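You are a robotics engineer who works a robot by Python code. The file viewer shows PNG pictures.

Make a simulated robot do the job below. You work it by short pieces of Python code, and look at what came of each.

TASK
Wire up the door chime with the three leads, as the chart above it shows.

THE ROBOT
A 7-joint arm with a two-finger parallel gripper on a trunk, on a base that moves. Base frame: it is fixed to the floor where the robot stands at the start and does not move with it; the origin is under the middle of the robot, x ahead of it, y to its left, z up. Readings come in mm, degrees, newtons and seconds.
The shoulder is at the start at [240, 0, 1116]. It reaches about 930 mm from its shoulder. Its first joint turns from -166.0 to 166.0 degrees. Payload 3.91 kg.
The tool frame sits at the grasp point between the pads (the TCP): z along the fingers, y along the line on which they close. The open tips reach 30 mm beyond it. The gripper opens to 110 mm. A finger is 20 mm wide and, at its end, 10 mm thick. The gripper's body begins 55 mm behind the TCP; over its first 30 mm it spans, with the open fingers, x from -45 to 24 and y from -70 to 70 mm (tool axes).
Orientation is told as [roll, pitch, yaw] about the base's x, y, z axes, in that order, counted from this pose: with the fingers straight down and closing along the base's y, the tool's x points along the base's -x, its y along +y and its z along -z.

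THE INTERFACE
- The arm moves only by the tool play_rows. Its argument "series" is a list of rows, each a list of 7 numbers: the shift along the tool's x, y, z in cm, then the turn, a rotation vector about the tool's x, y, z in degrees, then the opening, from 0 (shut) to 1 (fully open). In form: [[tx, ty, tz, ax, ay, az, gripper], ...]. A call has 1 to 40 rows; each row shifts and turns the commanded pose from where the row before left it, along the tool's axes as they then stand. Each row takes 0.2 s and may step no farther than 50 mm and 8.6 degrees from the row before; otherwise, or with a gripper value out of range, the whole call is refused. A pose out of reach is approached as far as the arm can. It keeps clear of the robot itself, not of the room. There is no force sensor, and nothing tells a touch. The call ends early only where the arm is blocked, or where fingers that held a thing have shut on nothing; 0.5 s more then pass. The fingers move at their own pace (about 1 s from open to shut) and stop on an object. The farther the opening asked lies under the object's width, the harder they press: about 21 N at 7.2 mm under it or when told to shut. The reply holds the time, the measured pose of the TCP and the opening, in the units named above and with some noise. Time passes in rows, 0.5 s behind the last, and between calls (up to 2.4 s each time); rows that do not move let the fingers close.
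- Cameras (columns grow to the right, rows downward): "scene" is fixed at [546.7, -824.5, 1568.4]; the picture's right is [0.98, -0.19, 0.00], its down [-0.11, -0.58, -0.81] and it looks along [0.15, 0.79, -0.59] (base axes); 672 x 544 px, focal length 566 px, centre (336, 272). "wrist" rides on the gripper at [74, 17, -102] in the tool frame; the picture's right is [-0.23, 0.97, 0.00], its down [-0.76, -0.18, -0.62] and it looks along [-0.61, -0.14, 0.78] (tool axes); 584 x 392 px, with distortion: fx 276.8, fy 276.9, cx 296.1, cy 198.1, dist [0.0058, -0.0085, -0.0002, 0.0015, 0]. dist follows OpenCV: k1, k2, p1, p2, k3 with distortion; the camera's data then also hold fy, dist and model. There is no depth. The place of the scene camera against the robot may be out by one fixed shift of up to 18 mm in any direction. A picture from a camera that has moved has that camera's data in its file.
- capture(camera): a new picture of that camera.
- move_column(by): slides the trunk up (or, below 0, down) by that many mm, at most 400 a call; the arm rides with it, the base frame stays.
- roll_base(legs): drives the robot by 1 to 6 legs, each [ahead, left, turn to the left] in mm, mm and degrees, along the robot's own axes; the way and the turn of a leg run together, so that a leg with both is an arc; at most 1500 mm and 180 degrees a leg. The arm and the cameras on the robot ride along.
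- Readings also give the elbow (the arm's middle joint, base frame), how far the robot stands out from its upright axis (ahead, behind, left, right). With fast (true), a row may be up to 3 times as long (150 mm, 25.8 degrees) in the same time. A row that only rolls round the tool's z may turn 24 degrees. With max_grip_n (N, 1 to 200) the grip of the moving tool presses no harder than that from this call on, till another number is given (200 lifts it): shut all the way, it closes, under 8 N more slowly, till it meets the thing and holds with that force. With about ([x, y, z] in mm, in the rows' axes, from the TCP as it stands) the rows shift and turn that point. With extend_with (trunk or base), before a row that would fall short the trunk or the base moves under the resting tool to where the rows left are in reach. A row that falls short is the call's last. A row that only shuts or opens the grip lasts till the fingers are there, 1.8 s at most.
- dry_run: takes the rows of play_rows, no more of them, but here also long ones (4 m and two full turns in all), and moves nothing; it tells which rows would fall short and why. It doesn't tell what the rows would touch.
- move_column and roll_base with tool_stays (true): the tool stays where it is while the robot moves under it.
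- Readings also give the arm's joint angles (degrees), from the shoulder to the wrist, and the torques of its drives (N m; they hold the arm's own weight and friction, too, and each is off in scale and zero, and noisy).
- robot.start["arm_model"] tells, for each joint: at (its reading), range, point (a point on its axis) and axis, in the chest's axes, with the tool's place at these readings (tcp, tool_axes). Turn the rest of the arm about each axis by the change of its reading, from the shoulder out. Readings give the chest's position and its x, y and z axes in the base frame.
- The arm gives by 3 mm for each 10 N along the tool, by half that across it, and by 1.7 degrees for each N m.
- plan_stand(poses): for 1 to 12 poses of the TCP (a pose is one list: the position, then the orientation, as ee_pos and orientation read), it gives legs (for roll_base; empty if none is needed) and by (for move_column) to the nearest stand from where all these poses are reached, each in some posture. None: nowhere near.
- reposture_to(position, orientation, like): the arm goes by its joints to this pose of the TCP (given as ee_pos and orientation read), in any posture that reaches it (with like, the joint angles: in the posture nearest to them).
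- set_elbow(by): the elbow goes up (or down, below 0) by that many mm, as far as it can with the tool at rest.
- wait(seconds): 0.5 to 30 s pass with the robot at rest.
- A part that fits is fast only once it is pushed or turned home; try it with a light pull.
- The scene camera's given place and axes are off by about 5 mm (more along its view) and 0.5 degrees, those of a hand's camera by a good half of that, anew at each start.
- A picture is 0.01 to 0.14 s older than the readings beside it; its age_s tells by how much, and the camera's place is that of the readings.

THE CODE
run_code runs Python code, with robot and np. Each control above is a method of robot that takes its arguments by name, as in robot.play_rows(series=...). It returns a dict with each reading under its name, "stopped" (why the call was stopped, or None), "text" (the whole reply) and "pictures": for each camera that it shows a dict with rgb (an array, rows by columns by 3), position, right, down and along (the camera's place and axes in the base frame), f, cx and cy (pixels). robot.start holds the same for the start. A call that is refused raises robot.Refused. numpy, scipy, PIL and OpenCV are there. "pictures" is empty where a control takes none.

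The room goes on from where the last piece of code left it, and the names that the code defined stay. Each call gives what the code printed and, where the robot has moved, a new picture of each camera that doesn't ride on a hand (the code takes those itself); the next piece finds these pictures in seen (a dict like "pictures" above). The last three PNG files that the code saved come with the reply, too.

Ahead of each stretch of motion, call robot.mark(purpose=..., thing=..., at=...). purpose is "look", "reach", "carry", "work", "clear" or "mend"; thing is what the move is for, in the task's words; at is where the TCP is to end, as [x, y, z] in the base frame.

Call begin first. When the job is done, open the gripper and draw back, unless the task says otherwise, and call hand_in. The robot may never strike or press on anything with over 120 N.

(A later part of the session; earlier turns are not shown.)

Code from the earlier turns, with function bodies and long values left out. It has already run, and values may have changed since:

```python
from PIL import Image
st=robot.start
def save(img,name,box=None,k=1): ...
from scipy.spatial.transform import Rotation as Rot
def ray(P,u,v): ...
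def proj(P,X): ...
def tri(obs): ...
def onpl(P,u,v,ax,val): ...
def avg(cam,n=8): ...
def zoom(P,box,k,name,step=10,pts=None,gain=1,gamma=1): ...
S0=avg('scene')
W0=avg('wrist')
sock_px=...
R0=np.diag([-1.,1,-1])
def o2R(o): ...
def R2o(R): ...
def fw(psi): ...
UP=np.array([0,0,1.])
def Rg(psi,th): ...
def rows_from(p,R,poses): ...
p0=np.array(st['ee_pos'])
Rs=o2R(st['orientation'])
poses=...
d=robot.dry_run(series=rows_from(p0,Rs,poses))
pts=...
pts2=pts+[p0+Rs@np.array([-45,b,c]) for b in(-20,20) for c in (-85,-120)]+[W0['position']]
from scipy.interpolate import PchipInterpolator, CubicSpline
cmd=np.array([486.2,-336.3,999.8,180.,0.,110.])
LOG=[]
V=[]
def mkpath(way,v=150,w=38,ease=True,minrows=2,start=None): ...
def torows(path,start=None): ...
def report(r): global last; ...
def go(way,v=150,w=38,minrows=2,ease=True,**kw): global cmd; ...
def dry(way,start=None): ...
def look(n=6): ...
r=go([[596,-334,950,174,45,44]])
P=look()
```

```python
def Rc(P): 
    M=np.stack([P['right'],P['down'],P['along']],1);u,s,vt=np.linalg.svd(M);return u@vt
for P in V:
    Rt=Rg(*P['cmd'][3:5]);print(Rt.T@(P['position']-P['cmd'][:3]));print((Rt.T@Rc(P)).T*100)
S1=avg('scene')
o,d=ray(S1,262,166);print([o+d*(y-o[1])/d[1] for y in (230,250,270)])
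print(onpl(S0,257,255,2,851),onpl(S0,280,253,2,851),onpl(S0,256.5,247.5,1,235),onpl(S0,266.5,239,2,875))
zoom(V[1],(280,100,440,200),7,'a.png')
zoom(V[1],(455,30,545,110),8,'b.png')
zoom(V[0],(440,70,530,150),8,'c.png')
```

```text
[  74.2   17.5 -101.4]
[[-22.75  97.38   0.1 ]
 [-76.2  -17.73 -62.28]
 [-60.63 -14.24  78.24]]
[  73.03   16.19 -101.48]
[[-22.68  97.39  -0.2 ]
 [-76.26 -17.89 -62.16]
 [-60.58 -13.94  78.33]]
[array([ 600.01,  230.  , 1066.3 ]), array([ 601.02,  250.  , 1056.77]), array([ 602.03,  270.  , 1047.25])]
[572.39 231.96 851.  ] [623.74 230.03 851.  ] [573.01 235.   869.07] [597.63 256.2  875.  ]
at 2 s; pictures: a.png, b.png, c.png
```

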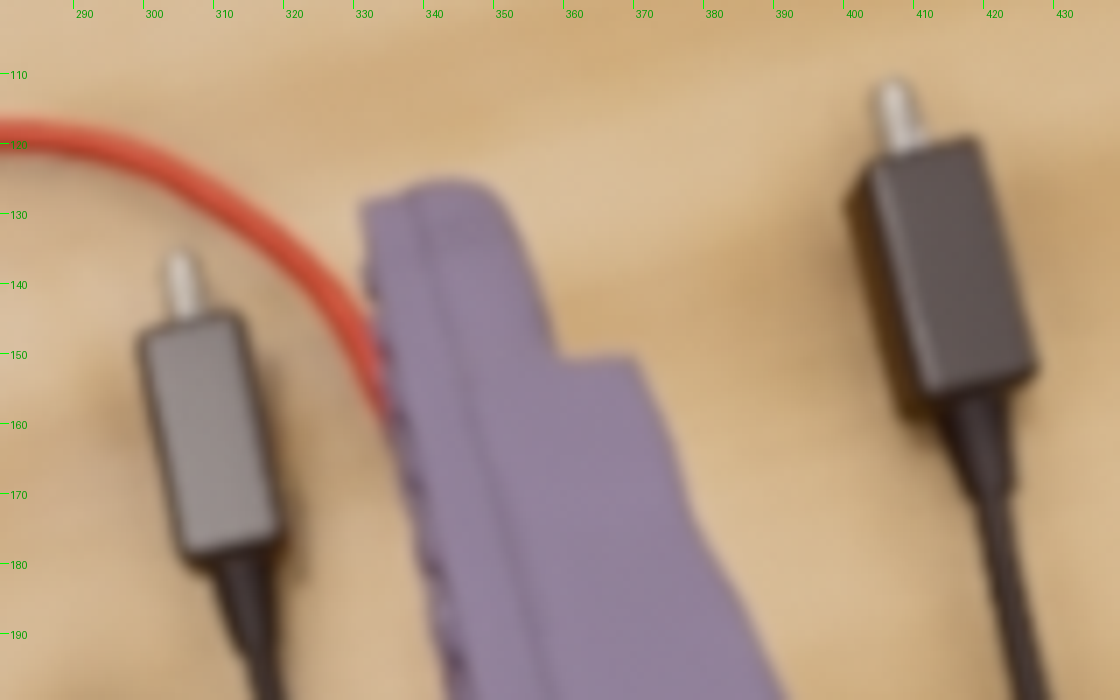

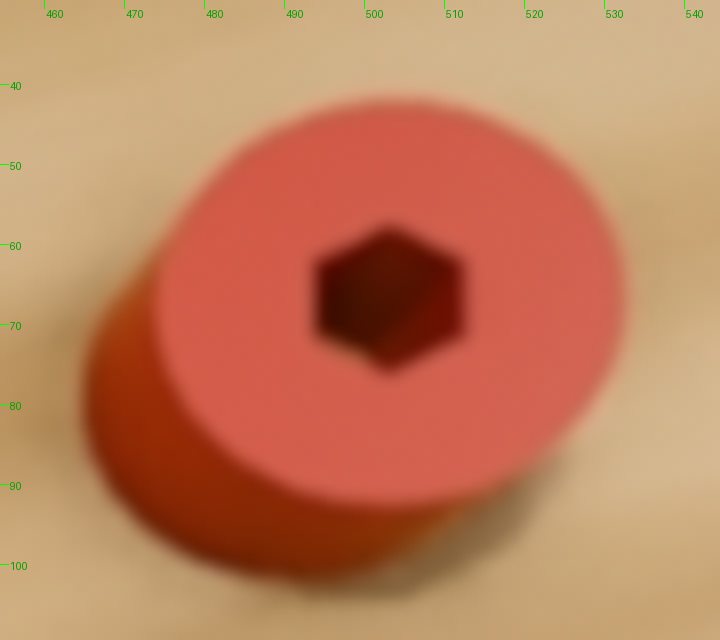

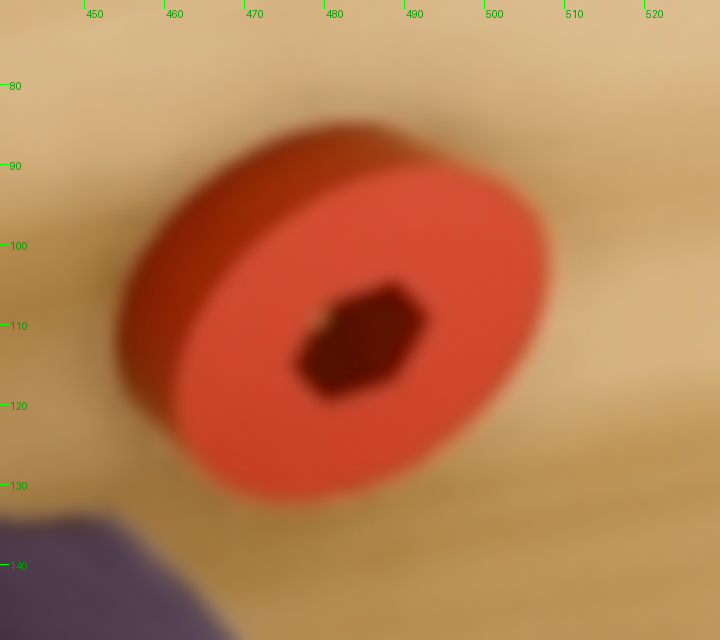

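```python
def montage(ims,name,cols=None):
    cols=cols or len(ims);w=max(i.width for i in ims);h=max(i.height for i in ims);rows=-(-len(ims)//cols)
    M=Image.new('RGB',(w*cols,h*rows))
    for k,i in enumerate(ims): M.paste(i,(k%cols*w,k//cols*h))
    M.save(name)
montage([zoom(V[0],(165,150,215,200),9,None),zoom(V[0],(385,105,435,155),9,None),zoom(V[0],(150,85,200,135),9,None),zoom(V[1],(220,138,270,188),9,None),zoom(V[1],(315,115,365,165),9,None),zoom(V[1],(135,95,185,145),9,None)],'a.png',3)
print(tri([(V[0],484.5,112.2),(V[1],503.1,66.8)]))
print(tri([(V[0],319.6,164.7),(V[1],309.6,161.8)]))
print(tri([(V[0],169.5,107),(V[1],155,119)]))
```

```text
(array([ 539.5 , -179.1 ,  864.76]), [0.8, 0.8])
(array([ 562.54, -329.46,  859.32]), [0.2, 0.2])
(array([ 476.75, -456.08,  847.86]), [1.1, 1.1])
at 2 s; pictures: a.png
```

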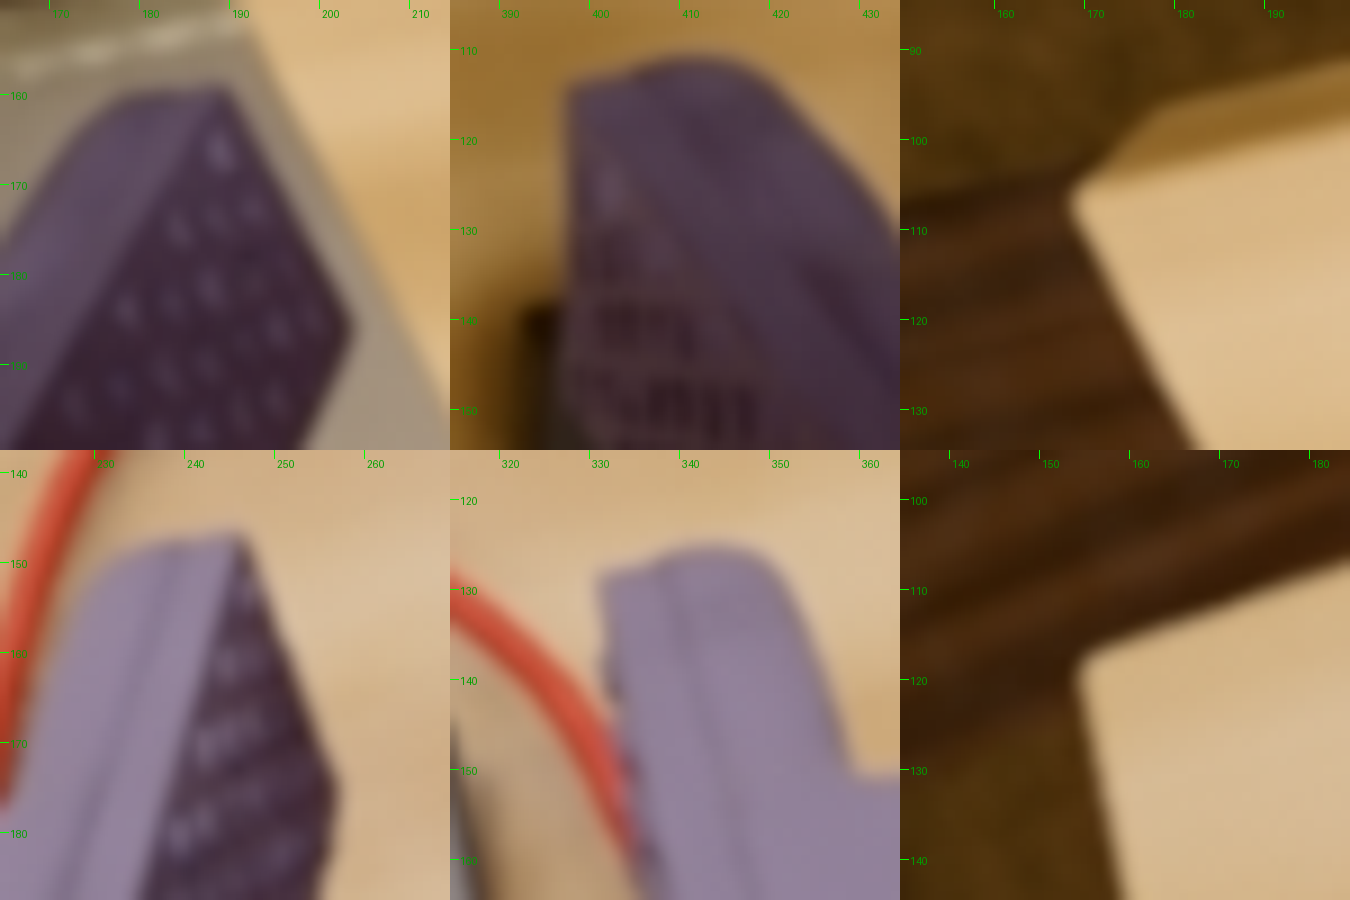

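```python
from scipy.optimize import least_squares
Mp=np.array([73.8,17.1,-101.7]); MR=Rot.from_matrix([P['R'].T@Rc(P) for P in V]).mean().as_matrix()
Kw=np.array([[276.8,0,296.1],[0,276.9,198.1],[0,0,1.]]);Dw=np.array(W0['dist'])
def pw(c):
    c=np.atleast_2d(c);x=c[:,0]/c[:,2];y=c[:,1]/c[:,2];r2=x*x+y*y;k=1+Dw[0]*r2+Dw[1]*r2*r2
    return np.stack([276.8*(x*k+2*Dw[2]*x*y+Dw[3]*(r2+2*x*x))+296.1,276.9*(y*k+Dw[2]*(r2+2*y*y)+2*Dw[3]*x*y)+198.1],1).squeeze()
def toolpose(P):
    R=Rc(P)@MR.T;return P['position']-R@Mp,R
ex=lambda v:Rot.from_rotvec(v,degrees=True).as_matrix()
OBS={'wheel':[(0,484.5,112.2),(1,503.1,66.8),('s',253.7,390.2)],
 'k2top':[(0,319.6,164.7),(1,309.6,161.8),('s',279,467.8)],
 'k2tip':[(0,317.9,144),(1,305.1,135.3),('s',262.5,471.3)],
 'k1top':[(1,415.7,138),('s',276.7,423.2)],
 'corner':[(0,168,106.3),(1,153.7,117.8)]}
FING=[((10,-55,30),(190,158.8)),((-10,-55,30),(204,186)),((10,55,30),(397,113.5)),((10,-21.9,30),(246.5,146.5)),((-10,-21.9,30),(257.7,175)),((10,21.9,30),(330.7,128))]
def ba(sp=0.5,sr=0.12,verbose=True):
    global CAL,PTS,DV
    names=list(OBS);vs=sorted({o[0] for n in names for o in OBS[n] if o[0]!='s'})
    X0=[tri([(S0 if i=='s' else V[i],u,v) for i,u,v in OBS[n]])[0] for n in names]
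    tp={i:toolpose(V[i]) for i in vs};RS=Rc(S0)
    def res(x):
        mp=Mp+x[:3];mr=ex(x[3:6])@MR;spos=S0['position']+x[6:9];sR=ex(x[9:12])@RS
        dv=x[14:14+6*len(vs)].reshape(-1,6);X=x[14+6*len(vs):].reshape(-1,3)
        cams={}
        for k,i in enumerate(vs):
            R=ex(dv[k,3:])@tp[i][1];cams[i]=(tp[i][0]+dv[k,:3]+R@mp,R@mr)
        r=[x[:3]/3,x[3:6]/0.35,x[6:9]/10,x[9:12]/0.5,x[12:14]/0.4,(dv[:,:3]/sp).ravel(),(dv[:,3:]/sr).ravel()]
        for (a,b,c),uv in FING: r.append((pw((np.array([a+np.sign(a)*x[12],b,c+x[13]])-mp)@mr)-uv)/0.5)
        for n,Xn in zip(names,X):
            for i,u,v in OBS[n]:
                if i=='s': c=(Xn-spos)@sR;r.append((c[:2]/c[2]*565.7+[336,272]-[u,v])/0.5)
                else: r.append((pw((Xn-cams[i][0])@cams[i][1])-[u,v])/0.5)
        return np.concatenate(r)
    s=least_squares(res,np.r_[np.zeros(14+6*len(vs)),np.ravel(X0)]);x=s.x
    sd=np.sqrt(np.diag(np.linalg.inv(s.jac.T@s.jac)))
    CAL=x[:14];DV=dict(zip(vs,x[14:14+6*len(vs)].reshape(-1,6)));PTS=dict(zip(names,x[14+6*len(vs):].reshape(-1,3)))
    print('chi2',round(2*s.cost,1),'dof',len(s.fun)-len(x),'mount',x[:6],'+-',sd[:6],'scene',x[6:12],'fing',x[12:14])
    if verbose:
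        for n,e in zip(names,sd[14+6*len(vs):].reshape(-1,3)): print('  ',n,PTS[n],'+-',e)
def mkcam(P,pos,R):
    Q=dict(P);Q['position']=pos;Q['right'],Q['down'],Q['along']=R.T;return Q
def tpose(i):
    i=i%len(V);p,R=toolpose(V[i]);d=DV.get(i,np.zeros(6));return p+d[:3],ex(d[3:])@R
def C(i):
    p,R=tpose(i);return mkcam(V[i],p+R@(Mp+CAL[:3]),R@ex(CAL[3:6])@MR)
def SC(P=None): return mkcam(P or S0,S0['position']+CAL[6:9],ex(CAL[9:12])@Rc(S0))
ba();print(DV)
zt=PTS['k2top'][2]
cs=[onpl(C(1),u,v,2,zt) for u,v in [(298.8,147.3),(313.8,143.8),(320.5,177),(305.2,180.5)]];print(np.array(cs))
a=(cs[0]+cs[1]-cs[2]-cs[3])/2;print(np.linalg.norm(a),np.degrees(np.arctan2(a[1],a[0])),np.linalg.norm(cs[0]-cs[1]))
print(tpose(1)[0],cmd)
```

```text
chi2 20.3 dof 23 mount [-2.26  1.28  0.84 -0.24 -0.2  -0.12] +- [0.72 0.73 0.64 0.25 0.29 0.16] scene [ 3.67  5.42 -4.05 -0.02 -0.06 -0.24] fing [-0.62 -0.07]
   wheel [ 542.34 -177.14  864.44] +- [0.82 1.25 1.28]
   k2top [ 565.48 -326.94  860.07] +- [0.72 0.65 1.27]
   k2tip [ 542.93 -324.8   857.17] +- [0.73 0.66 1.22]
   k1top [ 571.96 -246.89  859.69] +- [0.87 1.16 2.46]
   corner [ 478.97 -453.5   847.72] +- [0.85 1.15 1.35]
{0: array([-0.03, -0.07,  0.23, -0.02, -0.  ,  0.02]), 1: array([ 0.02,  0.06, -0.22,  0.03, -0.03, -0.02])}
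[[ 551.67 -331.93  860.07]
 [ 552.66 -319.91  860.07]
 [ 579.44 -322.16  860.07]
 [ 578.59 -334.24  860.07]]
26.94817537652488 175.14436504864378 12.064305580526181
[ 596.19 -334.45  949.05] [ 596. -334.  950.  174.   45.   44.]
at 2 s; pictures: none, as the robot has not moved
```

```python
c=PTS['k2top'];f=fw(175);l=np.cross(UP,f)
for u,v in [(266,464.5),(275,460.5),(287,457.5),(300,457)]:
    X=onpl(SC(),u,v,2,850)-c;print('red cable fwd,left',X@f,X@l)
g=c-17*f
go([[g[0]+4,g[1]-0.4,897,175,45,18]],v=100)
P=look();zoom(P,(220,90,420,250),6,'a.png',10,proj(C(-1),[PTS['k2top'],PTS['k2tip']]+cs));save(P['rgb'],'b.png',None,2)
print(tpose(-1)[0]-cmd[:3])
```

```text
red cable fwd,left 18.480830779167526 -15.187013198613377
red cable fwd,left 5.286475494736611 -20.568193693196612
red cable fwd,left -12.421482018052263 -23.813485729213273
red cable fwd,left -31.530391075225893 -22.600727508967505
t 3.5 cmd [ 586.41 -328.82  897.    175.     45.     18.  ] | pos [584.3, -327.3, 896.6] err [-2.11  1.52 -0.4 ] rot err [ 0.23  0.18 -0.11] grip 17.8 stopped None
   q [-4.5, 83.3, 92.9, 78.6, 53.4, 101.6, 107.6] tau [-1.31, 19.04, -8.17, 0.1, -0.76, 0.31, 0.12] elbow [598.6, -6.3, 1071.4] chest [139.8, 0.4, 1114.4]
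view 2 cam in tool [  72.46   15.18 -103.07]
[-0.31 -0.58 -0.4 ]
at 3 s; pictures: scene, a.png, b.png
```

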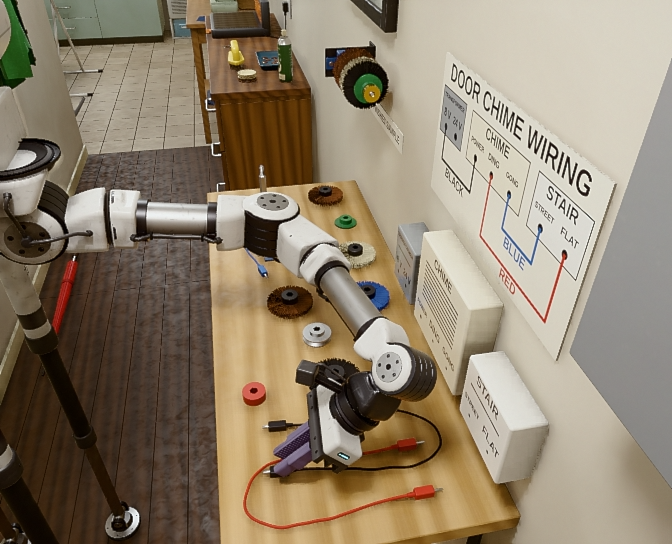

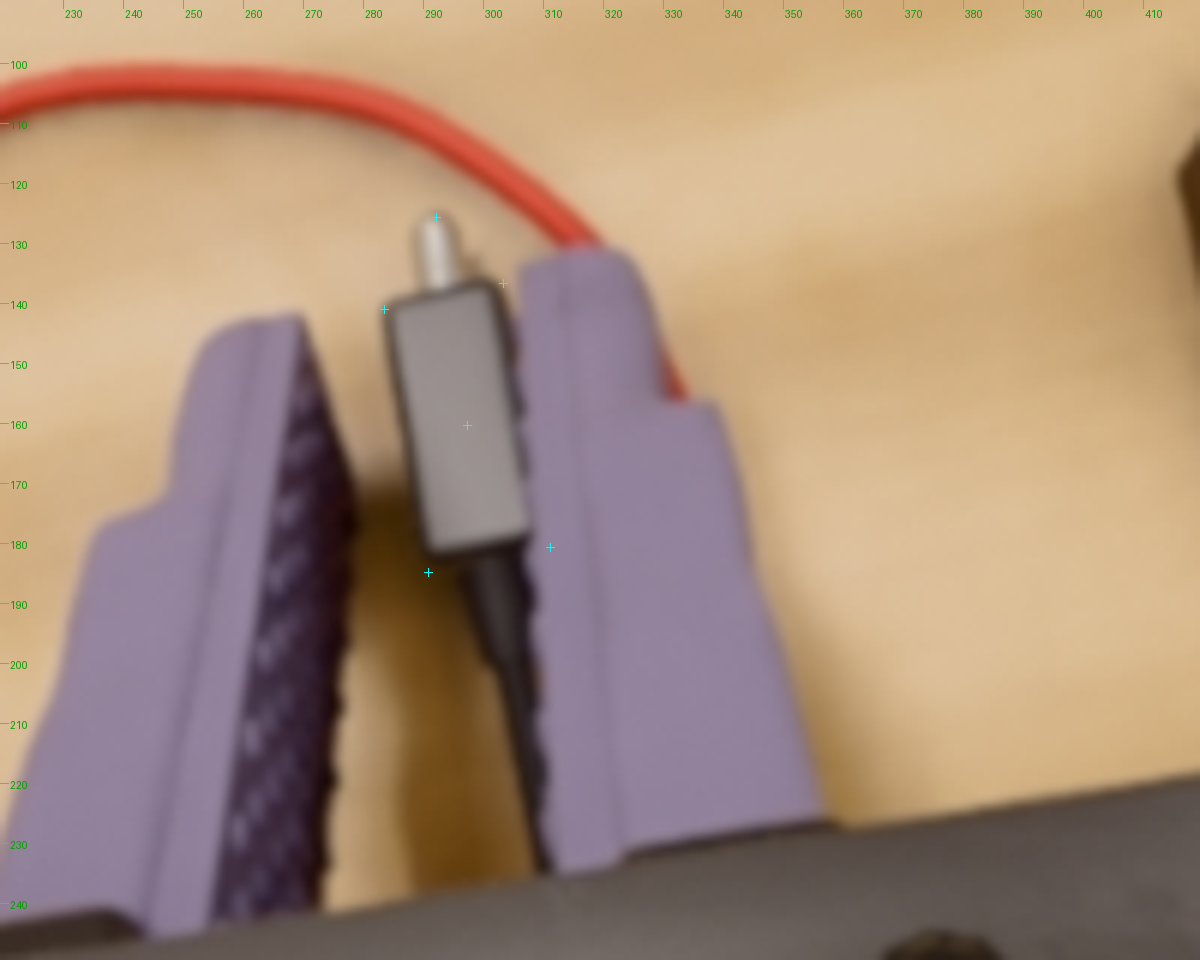

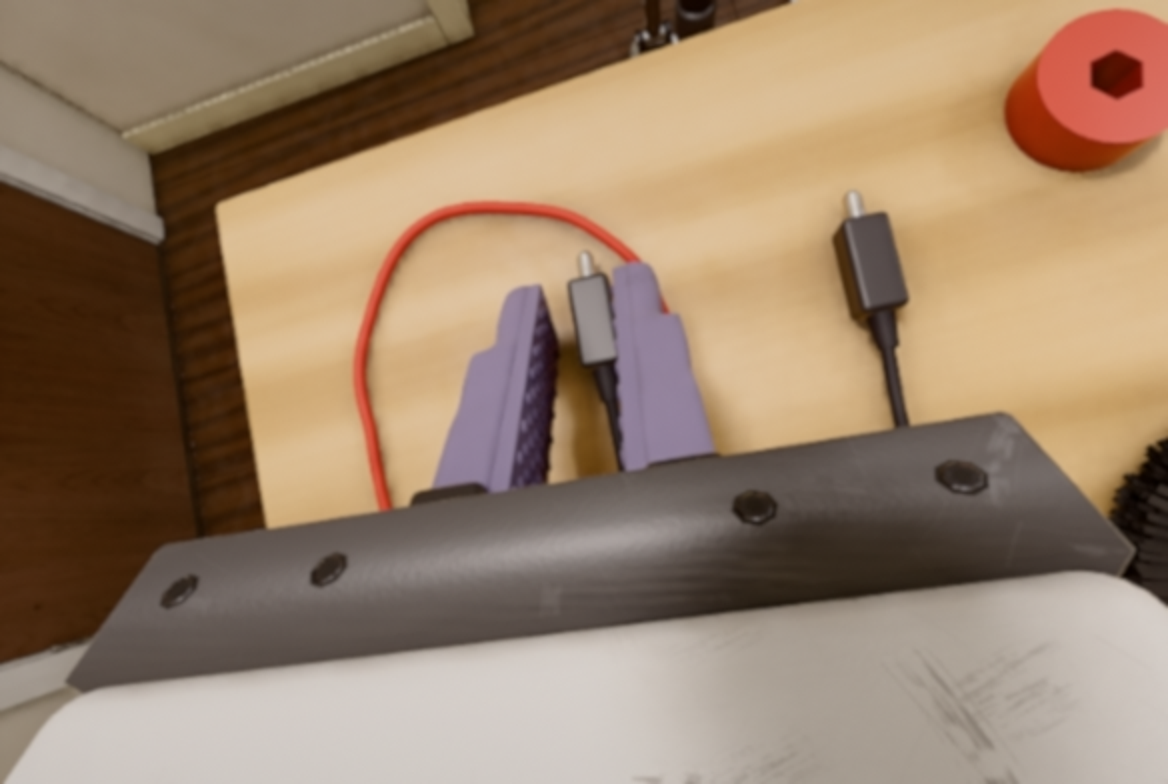

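```python
montage([zoom(V[2],(534,12,584,62),10,None),zoom(V[2],(405,90,465,165),8,None),zoom(V[2],(90,80,140,130),10,None)],'a.png')
OBS['k2top'].append((2,296.8,159.3));OBS['k2tip'].append((2,291.9,125))
OBS['wheel'].append((2,558,37.2));OBS['k1top'].append((2,437.6,130.6));OBS['corner'].append((2,107,102))
FING+=[((10,-8.9,30),(269.7,141.5)),((10,8.9,30),(305.5,133.3))]
ba();print(DV)
```

```text
chi2 38.3 dof 37 mount [-2.79  1.44  0.63 -0.18  0.01 -0.1 ] +- [0.66 0.6  0.6  0.22 0.26 0.15] scene [ 3.06  6.27 -5.1  -0.06 -0.03 -0.29] fing [-0.62 -0.12]
   wheel [ 541.92 -177.07  863.36] +- [0.68 1.   1.  ]
   k2top [ 564.84 -327.09  859.53] +- [0.55 0.45 1.08]
   k2tip [ 542.31 -324.93  856.67] +- [0.58 0.47 1.01]
   k1top [ 571.44 -247.03  858.7 ] +- [0.74 1.03 2.3 ]
   corner [ 478.37 -453.97  846.94] +- [0.74 0.94 1.02]
{0: array([-0.21, -0.07,  0.09, -0.03,  0.03,  0.02]), 1: array([-0.14, -0.06, -0.63,  0.  , -0.05, -0.03]), 2: array([0.34, 0.11, 0.55, 0.03, 0.03, 0.02])}
at 3 s; pictures: a.png
```

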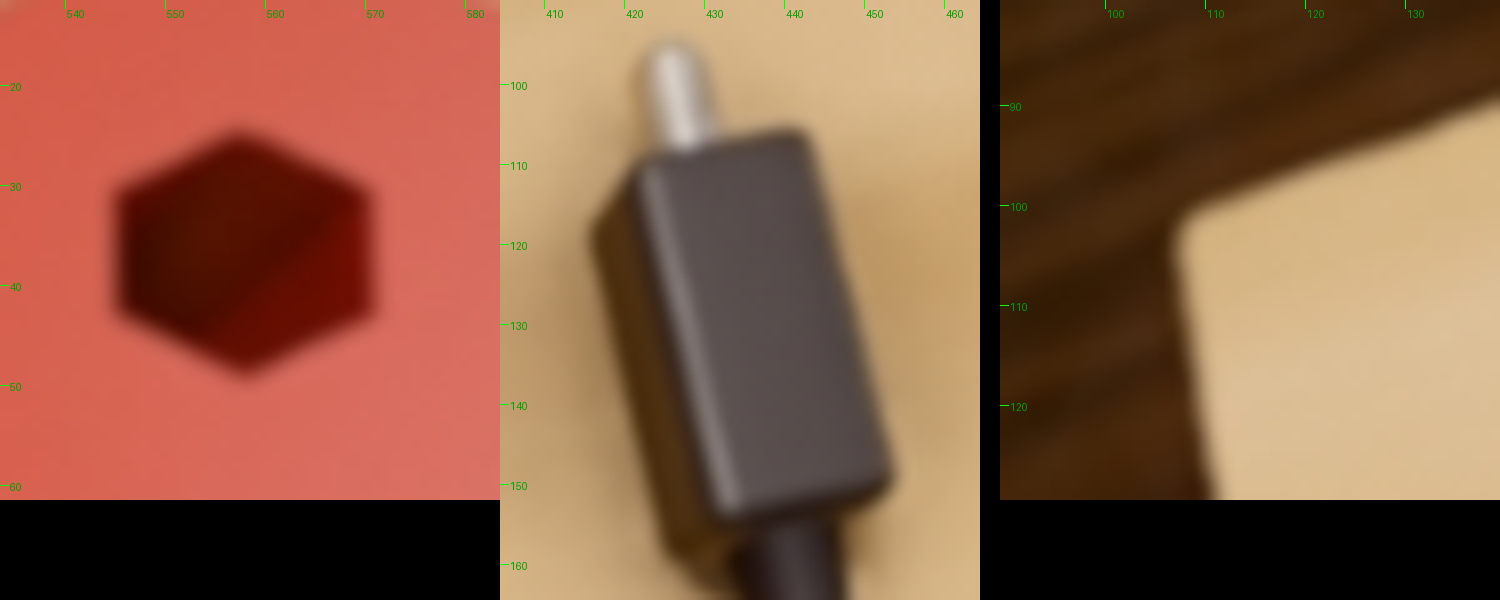

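```python
OBS['wheel'][-1]=(2,557.8,36.8)
c=PTS['k2top'];g=c-17.8*f
go([[g[0],g[1],877,175,45,18]],v=60)
P=look()
def grip(wd,**kw):
    r=robot.play_rows(series=[[0,0,0,0,0,0,wd/110]],**kw);cmd[5]=wd;report(r);return r
grip(0)
P=look()
montage([zoom(V[-2],(245,100,335,210),8,None),zoom(V[-1],(245,100,335,210),8,None)],'a.png')
print(tpose(-2)[0]-cmd[:3],tpose(-1)[0]-cmd[:3])
```

```text
t 4.5 cmd [ 582.57 -328.64  877.    175.     45.     18.  ] | pos [581.6, -329.1, 878.0] err [-0.97 -0.46  1.  ] rot err [0.08 0.09 0.23] grip 17.8 stopped None
   q [-4.6, 81.8, 93.9, 78.5, 54.8, 100.5, 108.4] tau [-0.73, 16.03, -6.85, 0.7, -0.37, 0.17, 0.07] elbow [598.1, -7.5, 1061.1] chest [139.7, 0.5, 1114.5]
view 3 cam in tool [  72.01   16.76 -103.24]
t 5.3 cmd [ 582.57 -328.64  877.    175.     45.      0.  ] | pos [581.8, -329.3, 878.0] err [-0.77 -0.66  1.  ] rot err [ 0.01  0.1  -0.1 ] grip 12.0 stopped None
   q [-4.6, 81.8, 93.8, 78.5, 54.8, 100.4, 108.5] tau [-0.17, 16.19, -7.18, 0.4, -0.33, 0.33, 0.03] elbow [598.1, -7.5, 1061.1] chest [139.6, 0.5, 1114.4]
view 4 cam in tool [  73.29   17.69 -103.54]
[ 1.24 -0.89  0.82] [ 1.01 -0.14  1.91]
at 5 s; pictures: scene, a.png
```

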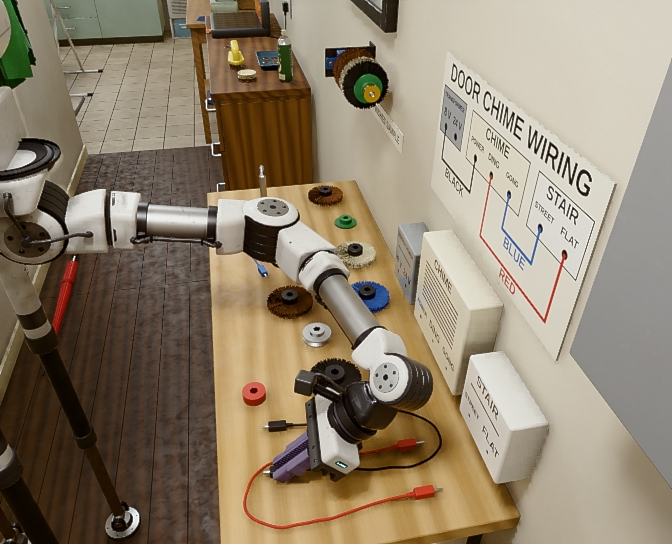

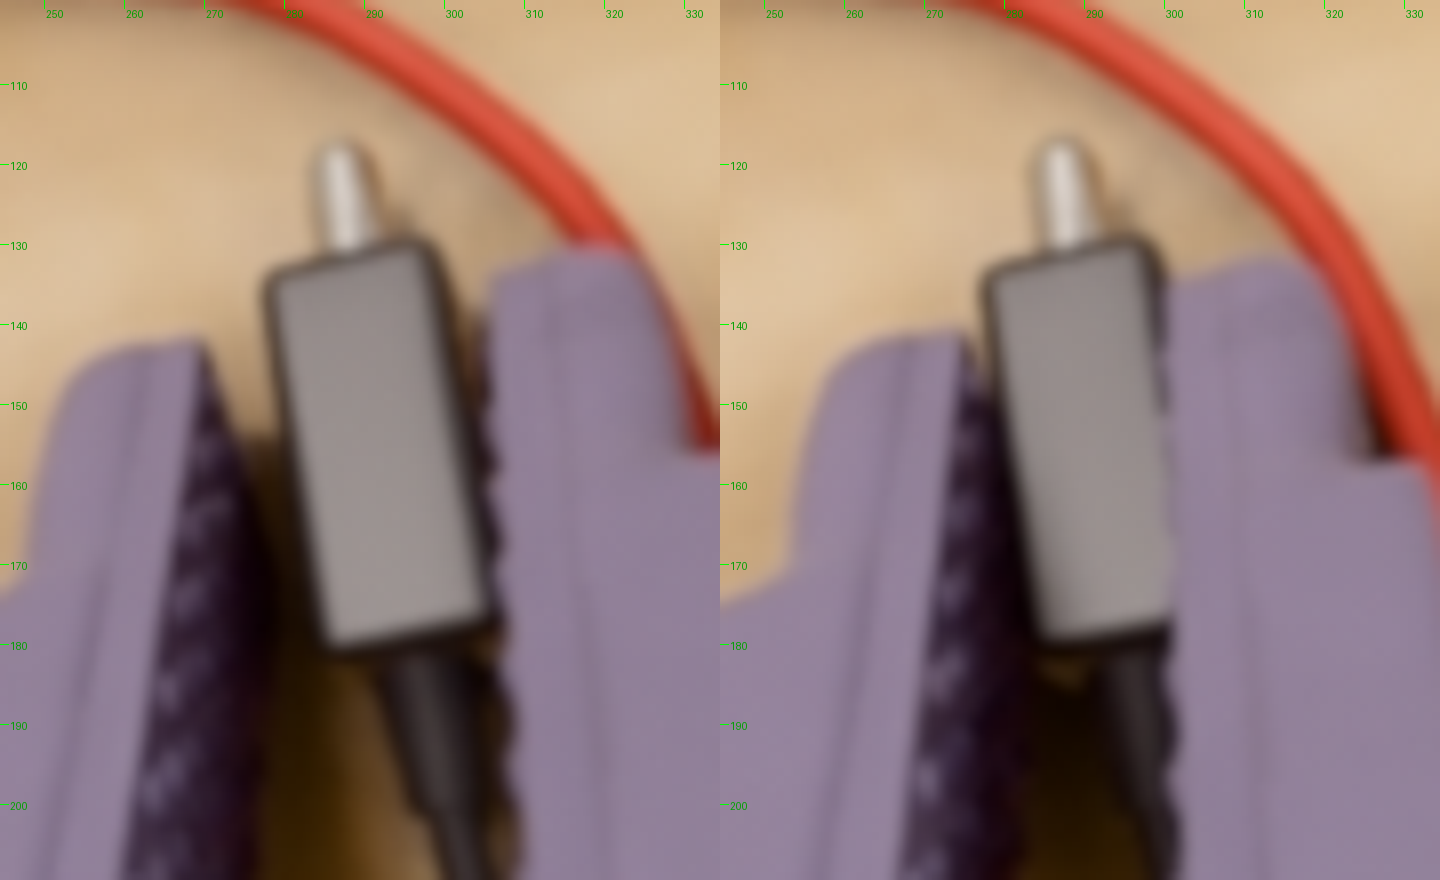

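```python
robot.mark(purpose='carry',thing='black lead, first plug to the 8 V socket',at=[790,15,950])
go([[588,-329,950,175,45,0]])
r=robot.set_elbow(by=130);report(r)
way=[[630,-285,1010,235,45,0],[680,-175,1020,300,45,0],[725,-50,1005,360,45,0]]
dry(way)
go(way)
P=look();save(P['rgb'],'a.png',None,2)
montage([zoom(V[4],(245,100,335,210),8,None),zoom(V[-1],(245,100,335,210),8,None)],'b.png')
print(tpose(-1)[0]-cmd[:3])
```

```text
t 6.7 cmd [ 588. -329.  950.  175.   45.    0.] | pos [586.9, -329.2, 949.2] err [-1.1 -0.2 -0.8] rot err [ 0.14 -0.01 -0.04] grip 12.0 stopped None
   q [-4.8, 87.5, 90.1, 79.3, 49.3, 104.0, 105.1] tau [-0.91, 17.71, -8.52, 0.44, -0.93, 0.24, -0.01] elbow [602.2, -3.0, 1100.4] chest [139.7, 0.4, 1113.9]
t 8.1 cmd [ 588. -329.  950.  175.   45.    0.] | pos [586.4, -329.1, 949.5] err [-1.6 -0.1 -0.5] rot err [ 0.07 -0.01  0.03] grip 12.0 stopped None
   q [2.1, 111.2, 122.2, 79.3, 21.0, 89.3, 125.6] tau [-1.09, 17.97, -6.85, -4.05, -0.66, 0.57, 0.03] elbow [581.7, -41.6, 1232.1] chest [139.6, 0.8, 1117.1]
every row is in reach
t 13.9 cmd [ 725.  -50. 1005.  360.   45.    0.] | pos [723.1, -50.8, 1004.4] err [-1.9 -0.8 -0.6] rot err [ 0.28 -0.2  -0.02] grip 12.1 stopped None
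   q [-59.2, 108.4, 91.7, 134.5, 124.7, 68.7, -88.4] tau [-0.04, 12.49, -7.28, -3.15, 0.78, 0.15, 0.13] elbow [443.9, 274.6, 1227.0] chest [140.9, 0.1, 1116.1]
view 5 cam in tool [  73.88   16.3  -100.56]
[-1.11 -0.32 -1.4 ]
at 14 s; pictures: scene, a.png, b.png
```

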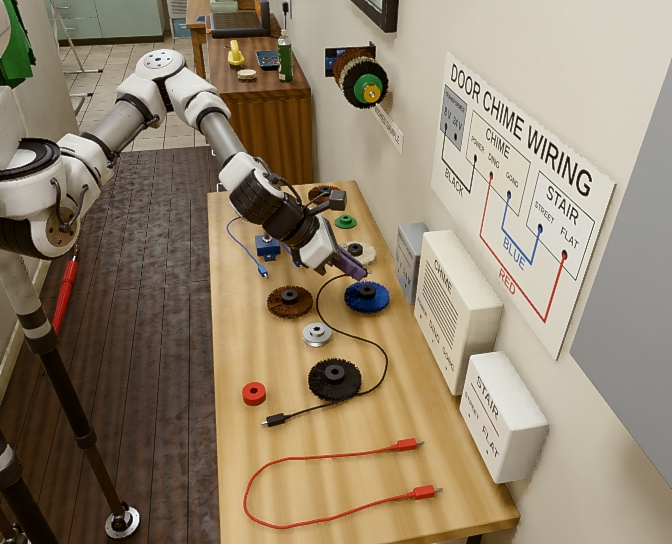

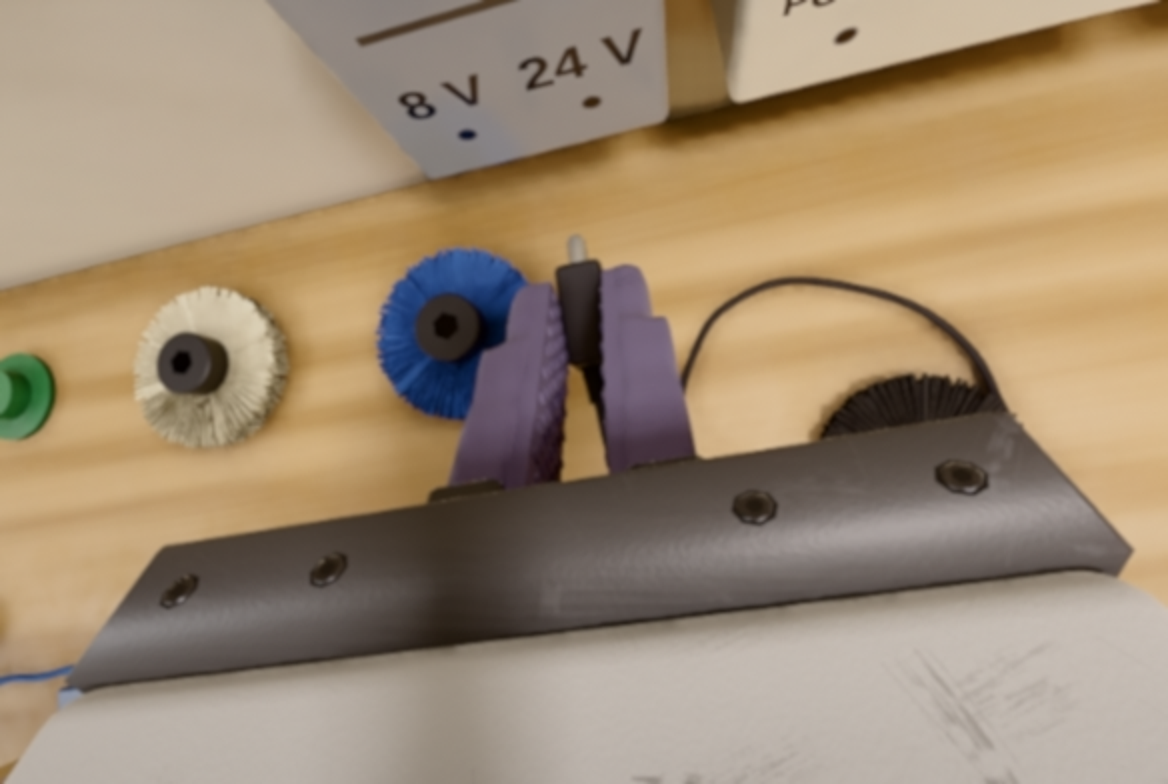

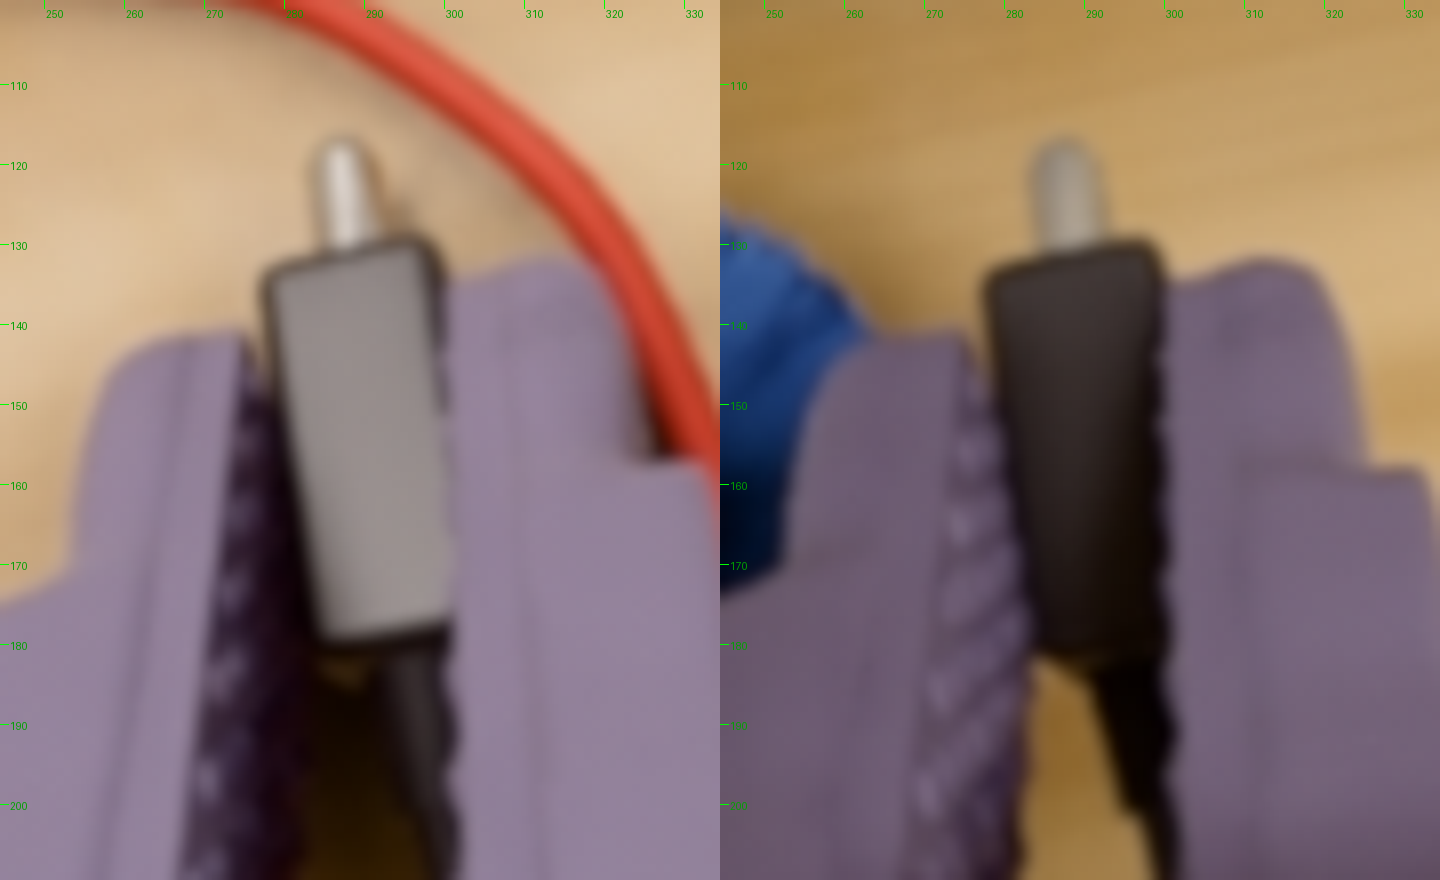

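```python
def blob(P,u,v,r=9):
    g=P['rgb'].mean(2)
    for it in range(3):
        u0,v0=int(round(u)),int(round(v));yy,xx=np.mgrid[max(v0-r,0):v0+r+1,u0-r:u0+r+1];a=g[yy,xx]
        d=np.hypot(xx-u,yy-v);ring=(d>r-1.5)&(d<=r+.5)
        A=np.stack([xx-u,yy-v,np.ones_like(a)],-1);bg=A@np.linalg.lstsq(A[ring],a[ring],rcond=None)[0]
        k=np.clip(1-a/bg,0,None)*(d<r-1);m=k.max();w_=np.clip((k/m-0.2)/0.5,0,1)
        u,v=(w_*xx).sum()/w_.sum(),(w_*yy).sum()/w_.sum()
    return round(float(u),2),round(float(v),2)
S2=avg('scene')
for n in sock_px: print(n,sock_px[n],blob(S0,*sock_px[n],4))
for n,uv in dict(V8=(233.5,67),V24=(295.5,50.5),POWER=(423,17.5)).items():
    b=blob(V[5],*uv);print(n,b);OBS[n]=[(5,*b),('s',*sock_px[n])]
OBS['k2top'].append((3,292,155));OBS['k2tip'].append((3,286.8,117.5))
OBS['bluehub']=[(5,222.5,162),('s',367.3,289.2)];OBS['whitehub']=[(5,90.2,180.5),('s',354.8,246.6)]
ba();print(DV)
montage([zoom(S2,(325,240,385,310),10,None),zoom(S0,(325,230,385,300),10,None),zoom(V[5],(195,130,255,200),10,None),zoom(V[5],(60,145,120,215),10,None)],'a.png',2)
zoom(S2,(240,270,410,440),6,'b.png')
```

```text
V8 (397.9, 270.3) (398.0, 270.39)
V24 (404.8, 285) (405.01, 285.19)
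POWER (420.2, 315.7) (420.25, 316.0)
DING (432, 340.3) (432.15, 340.43)
GONG (445.8, 367.7) (445.85, 368.06)
STREET (468.7, 414.8) (468.89, 415.01)
FLAT (486.5, 451.3) (486.66, 451.44)
V8 (233.18, 66.94)
V24 (295.41, 50.65)
POWER (422.46, 17.52)
chi2 40.5 dof 46 mount [-2.83  1.6   0.66 -0.12  0.03 -0.08] +- [0.63 0.55 0.58 0.2  0.24 0.14] scene [ 2.57  6.25 -7.45  0.02 -0.01 -0.36] fing [-0.62 -0.12]
   wheel [ 541.79 -177.42  863.4 ] +- [0.61 0.89 0.98]
   k2top [ 564.72 -327.25  859.55] +- [0.47 0.36 1.05]
   k2tip [ 542.35 -325.14  856.41] +- [0.53 0.38 0.96]
   k1top [ 571.35 -247.11  858.38] +- [0.65 0.98 2.2 ]
   corner [ 478.33 -454.25  846.91] +- [0.72 0.88 0.97]
   V8 [827.66 -13.43 945.97] +- [2.15 1.24 2.99]
   V24 [826.93 -59.61 946.88] +- [1.76 0.73 2.44]
   POWER [ 827.36 -144.59  946.22] +- [1.3  0.97 1.81]
   bluehub [783.79  34.16 872.05] +- [1.68 2.19 4.2 ]
   whitehub [791.92 179.12 877.58] +- [ 4.09 11.31 10.64]
{0: array([-0.22, -0.11,  0.08, -0.04,  0.03,  0.02]), 1: array([-0.14, -0.14, -0.67, -0.01, -0.06, -0.02]), 2: array([ 0.36, -0.03,  0.52,  0.02,  0.03,  0.01]), 3: array([-0.02,  0.25,  0.07,  0.01,  0.01, -0.01]), 5: array([ 0.01,  0.01,  0.02, -0.01, -0.  ,  0.02])}
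at 14 s; pictures: a.png, b.png
```

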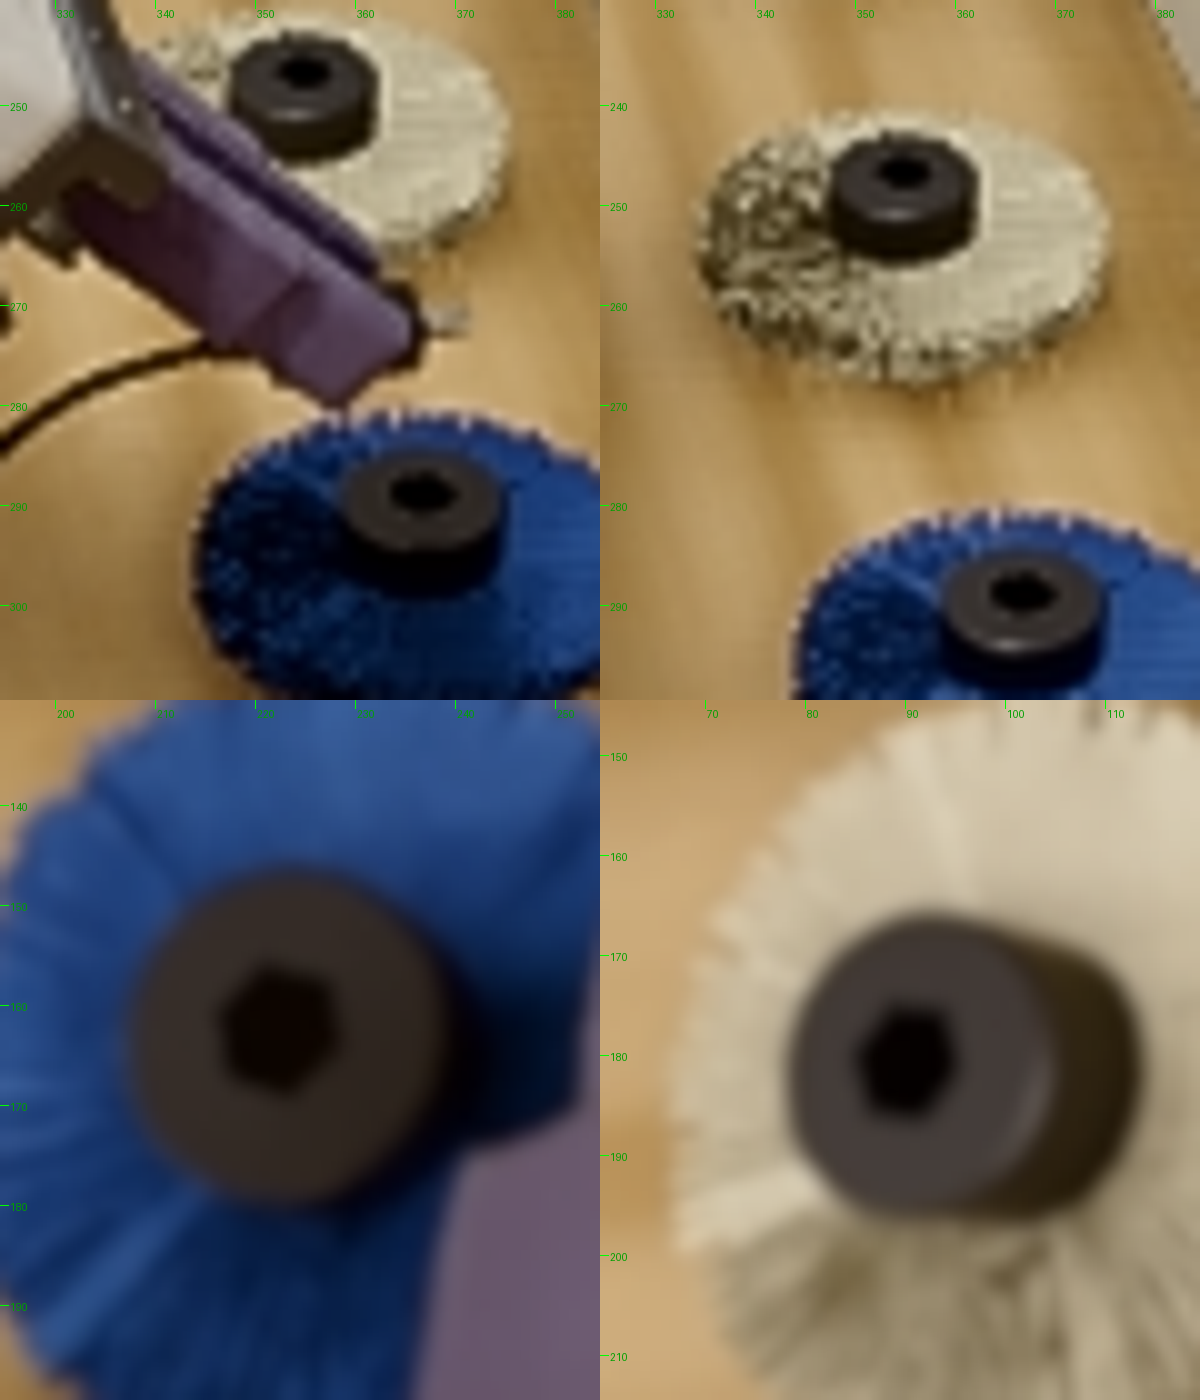

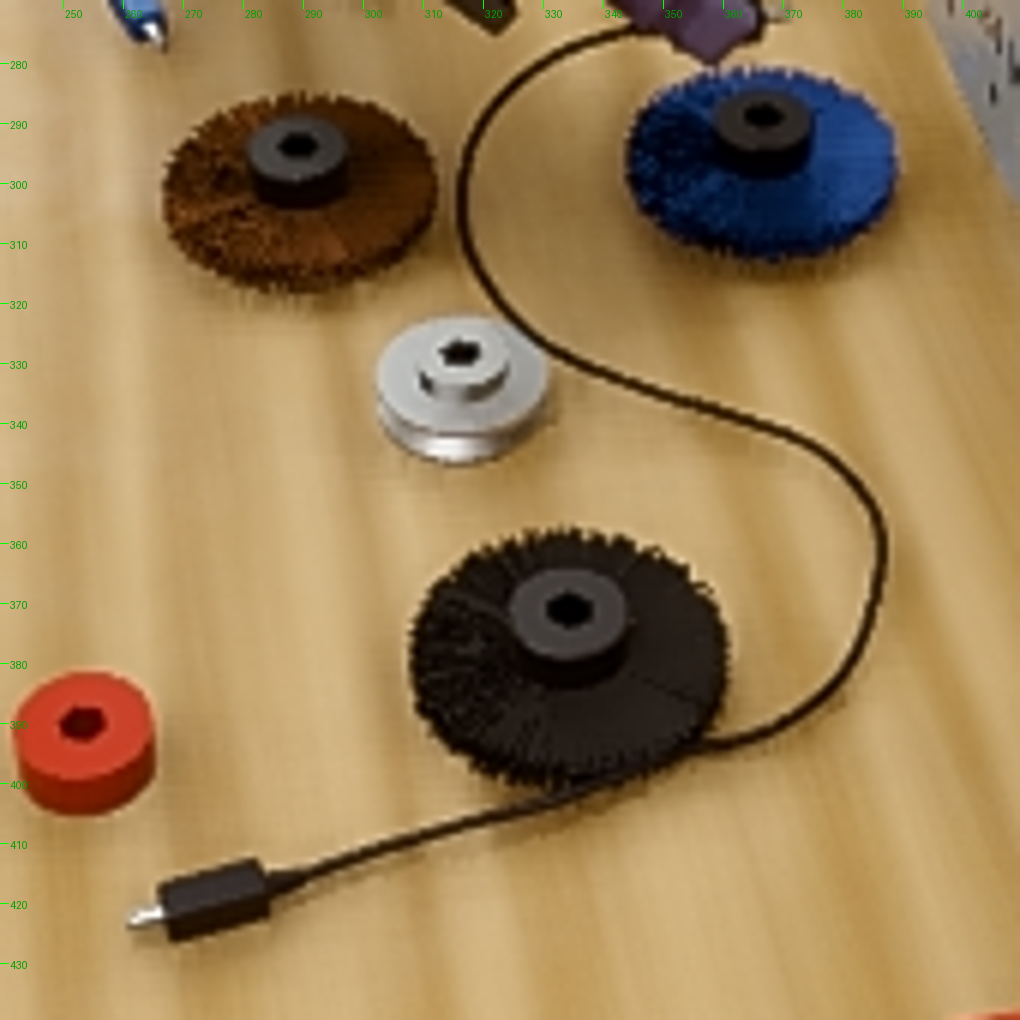

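```python
for n in sock_px: sock_px[n]=blob(S0,*sock_px[n],4)
for n in ('V8','V24','POWER'): OBS[n][1]=('s',*sock_px[n])
OBS['bluehub']=[(5,222.3,162.3),('s',366.7,288.8)];OBS['whitehub']=[(5,89.7,180.6),('s',354.6,246.6)]
go([[766,-13.5,970.5,360,45,0]],v=100)
P=look();save(P['rgb'],'a.png',None,2)
def addsock(i,names,r=10):
    i=i%len(V)
    for n in names:
        uv=proj(C(i),PTS[n])
        if 12<uv[0]<570 and 9<uv[1]<230:
            b=blob(V[i],*uv,r);print(n,uv,b);OBS.setdefault(n,[('s',*sock_px[n])]).append((i,*b))
addsock(-1,['V8','V24','POWER']);ba();print(tpose(-1)[0]-cmd[:3])
```

```text
t 15.4 cmd [766.  -13.5 970.5 360.   45.    0. ] | pos [764.0, -14.8, 970.3] err [-2.  -1.3 -0.2] rot err [ 0.21 -0.2  -0.09] grip 12.1 stopped None
   q [-60.5, 105.3, 97.8, 127.9, 129.4, 61.9, -83.6] tau [-0.86, 12.6, -7.99, -1.71, 0.79, -0.05, 0.12] elbow [441.1, 285.3, 1207.1] chest [140.9, 0.2, 1116.0]
view 6 cam in tool [  75.87   17.67 -100.67]
V8 [278.46  87.94] (278.17, 84.0)
V24 [360.67  68.07] (360.93, 63.63)
POWER [531.27  26.67] (533.36, 21.92)
chi2 47.4 dof 52 mount [-3.2   1.57  0.43 -0.16  0.16 -0.03] +- [0.61 0.53 0.57 0.19 0.23 0.14] scene [ 1.15  5.3  -5.33 -0.02  0.   -0.52] fing [-0.66 -0.17]
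   wheel [ 541.92 -177.27  863.28] +- [0.61 0.88 0.97]
   k2top [ 564.65 -327.28  859.28] +- [0.47 0.36 1.04]
   k2tip [ 542.25 -325.14  856.2 ] +- [0.52 0.38 0.95]
   k1top [ 571.45 -247.13  858.36] +- [0.65 0.98 2.19]
   corner [ 478.03 -454.25  846.93] +- [0.71 0.88 0.97]
   V8 [829.46 -13.36 945.32] +- [1.6  0.72 2.47]
   V24 [828.67 -59.97 946.31] +- [1.26 0.5  1.94]
   POWER [ 828.48 -145.46  946.18] +- [0.95 0.93 1.44]
   bluehub [784.2   33.7  873.49] +- [1.39 1.77 3.68]
   whitehub [794.05 181.9  875.67] +- [ 3.64 10.01  9.6 ]
[-0.32 -1.71  0.04]
at 15 s; pictures: scene, a.png
```

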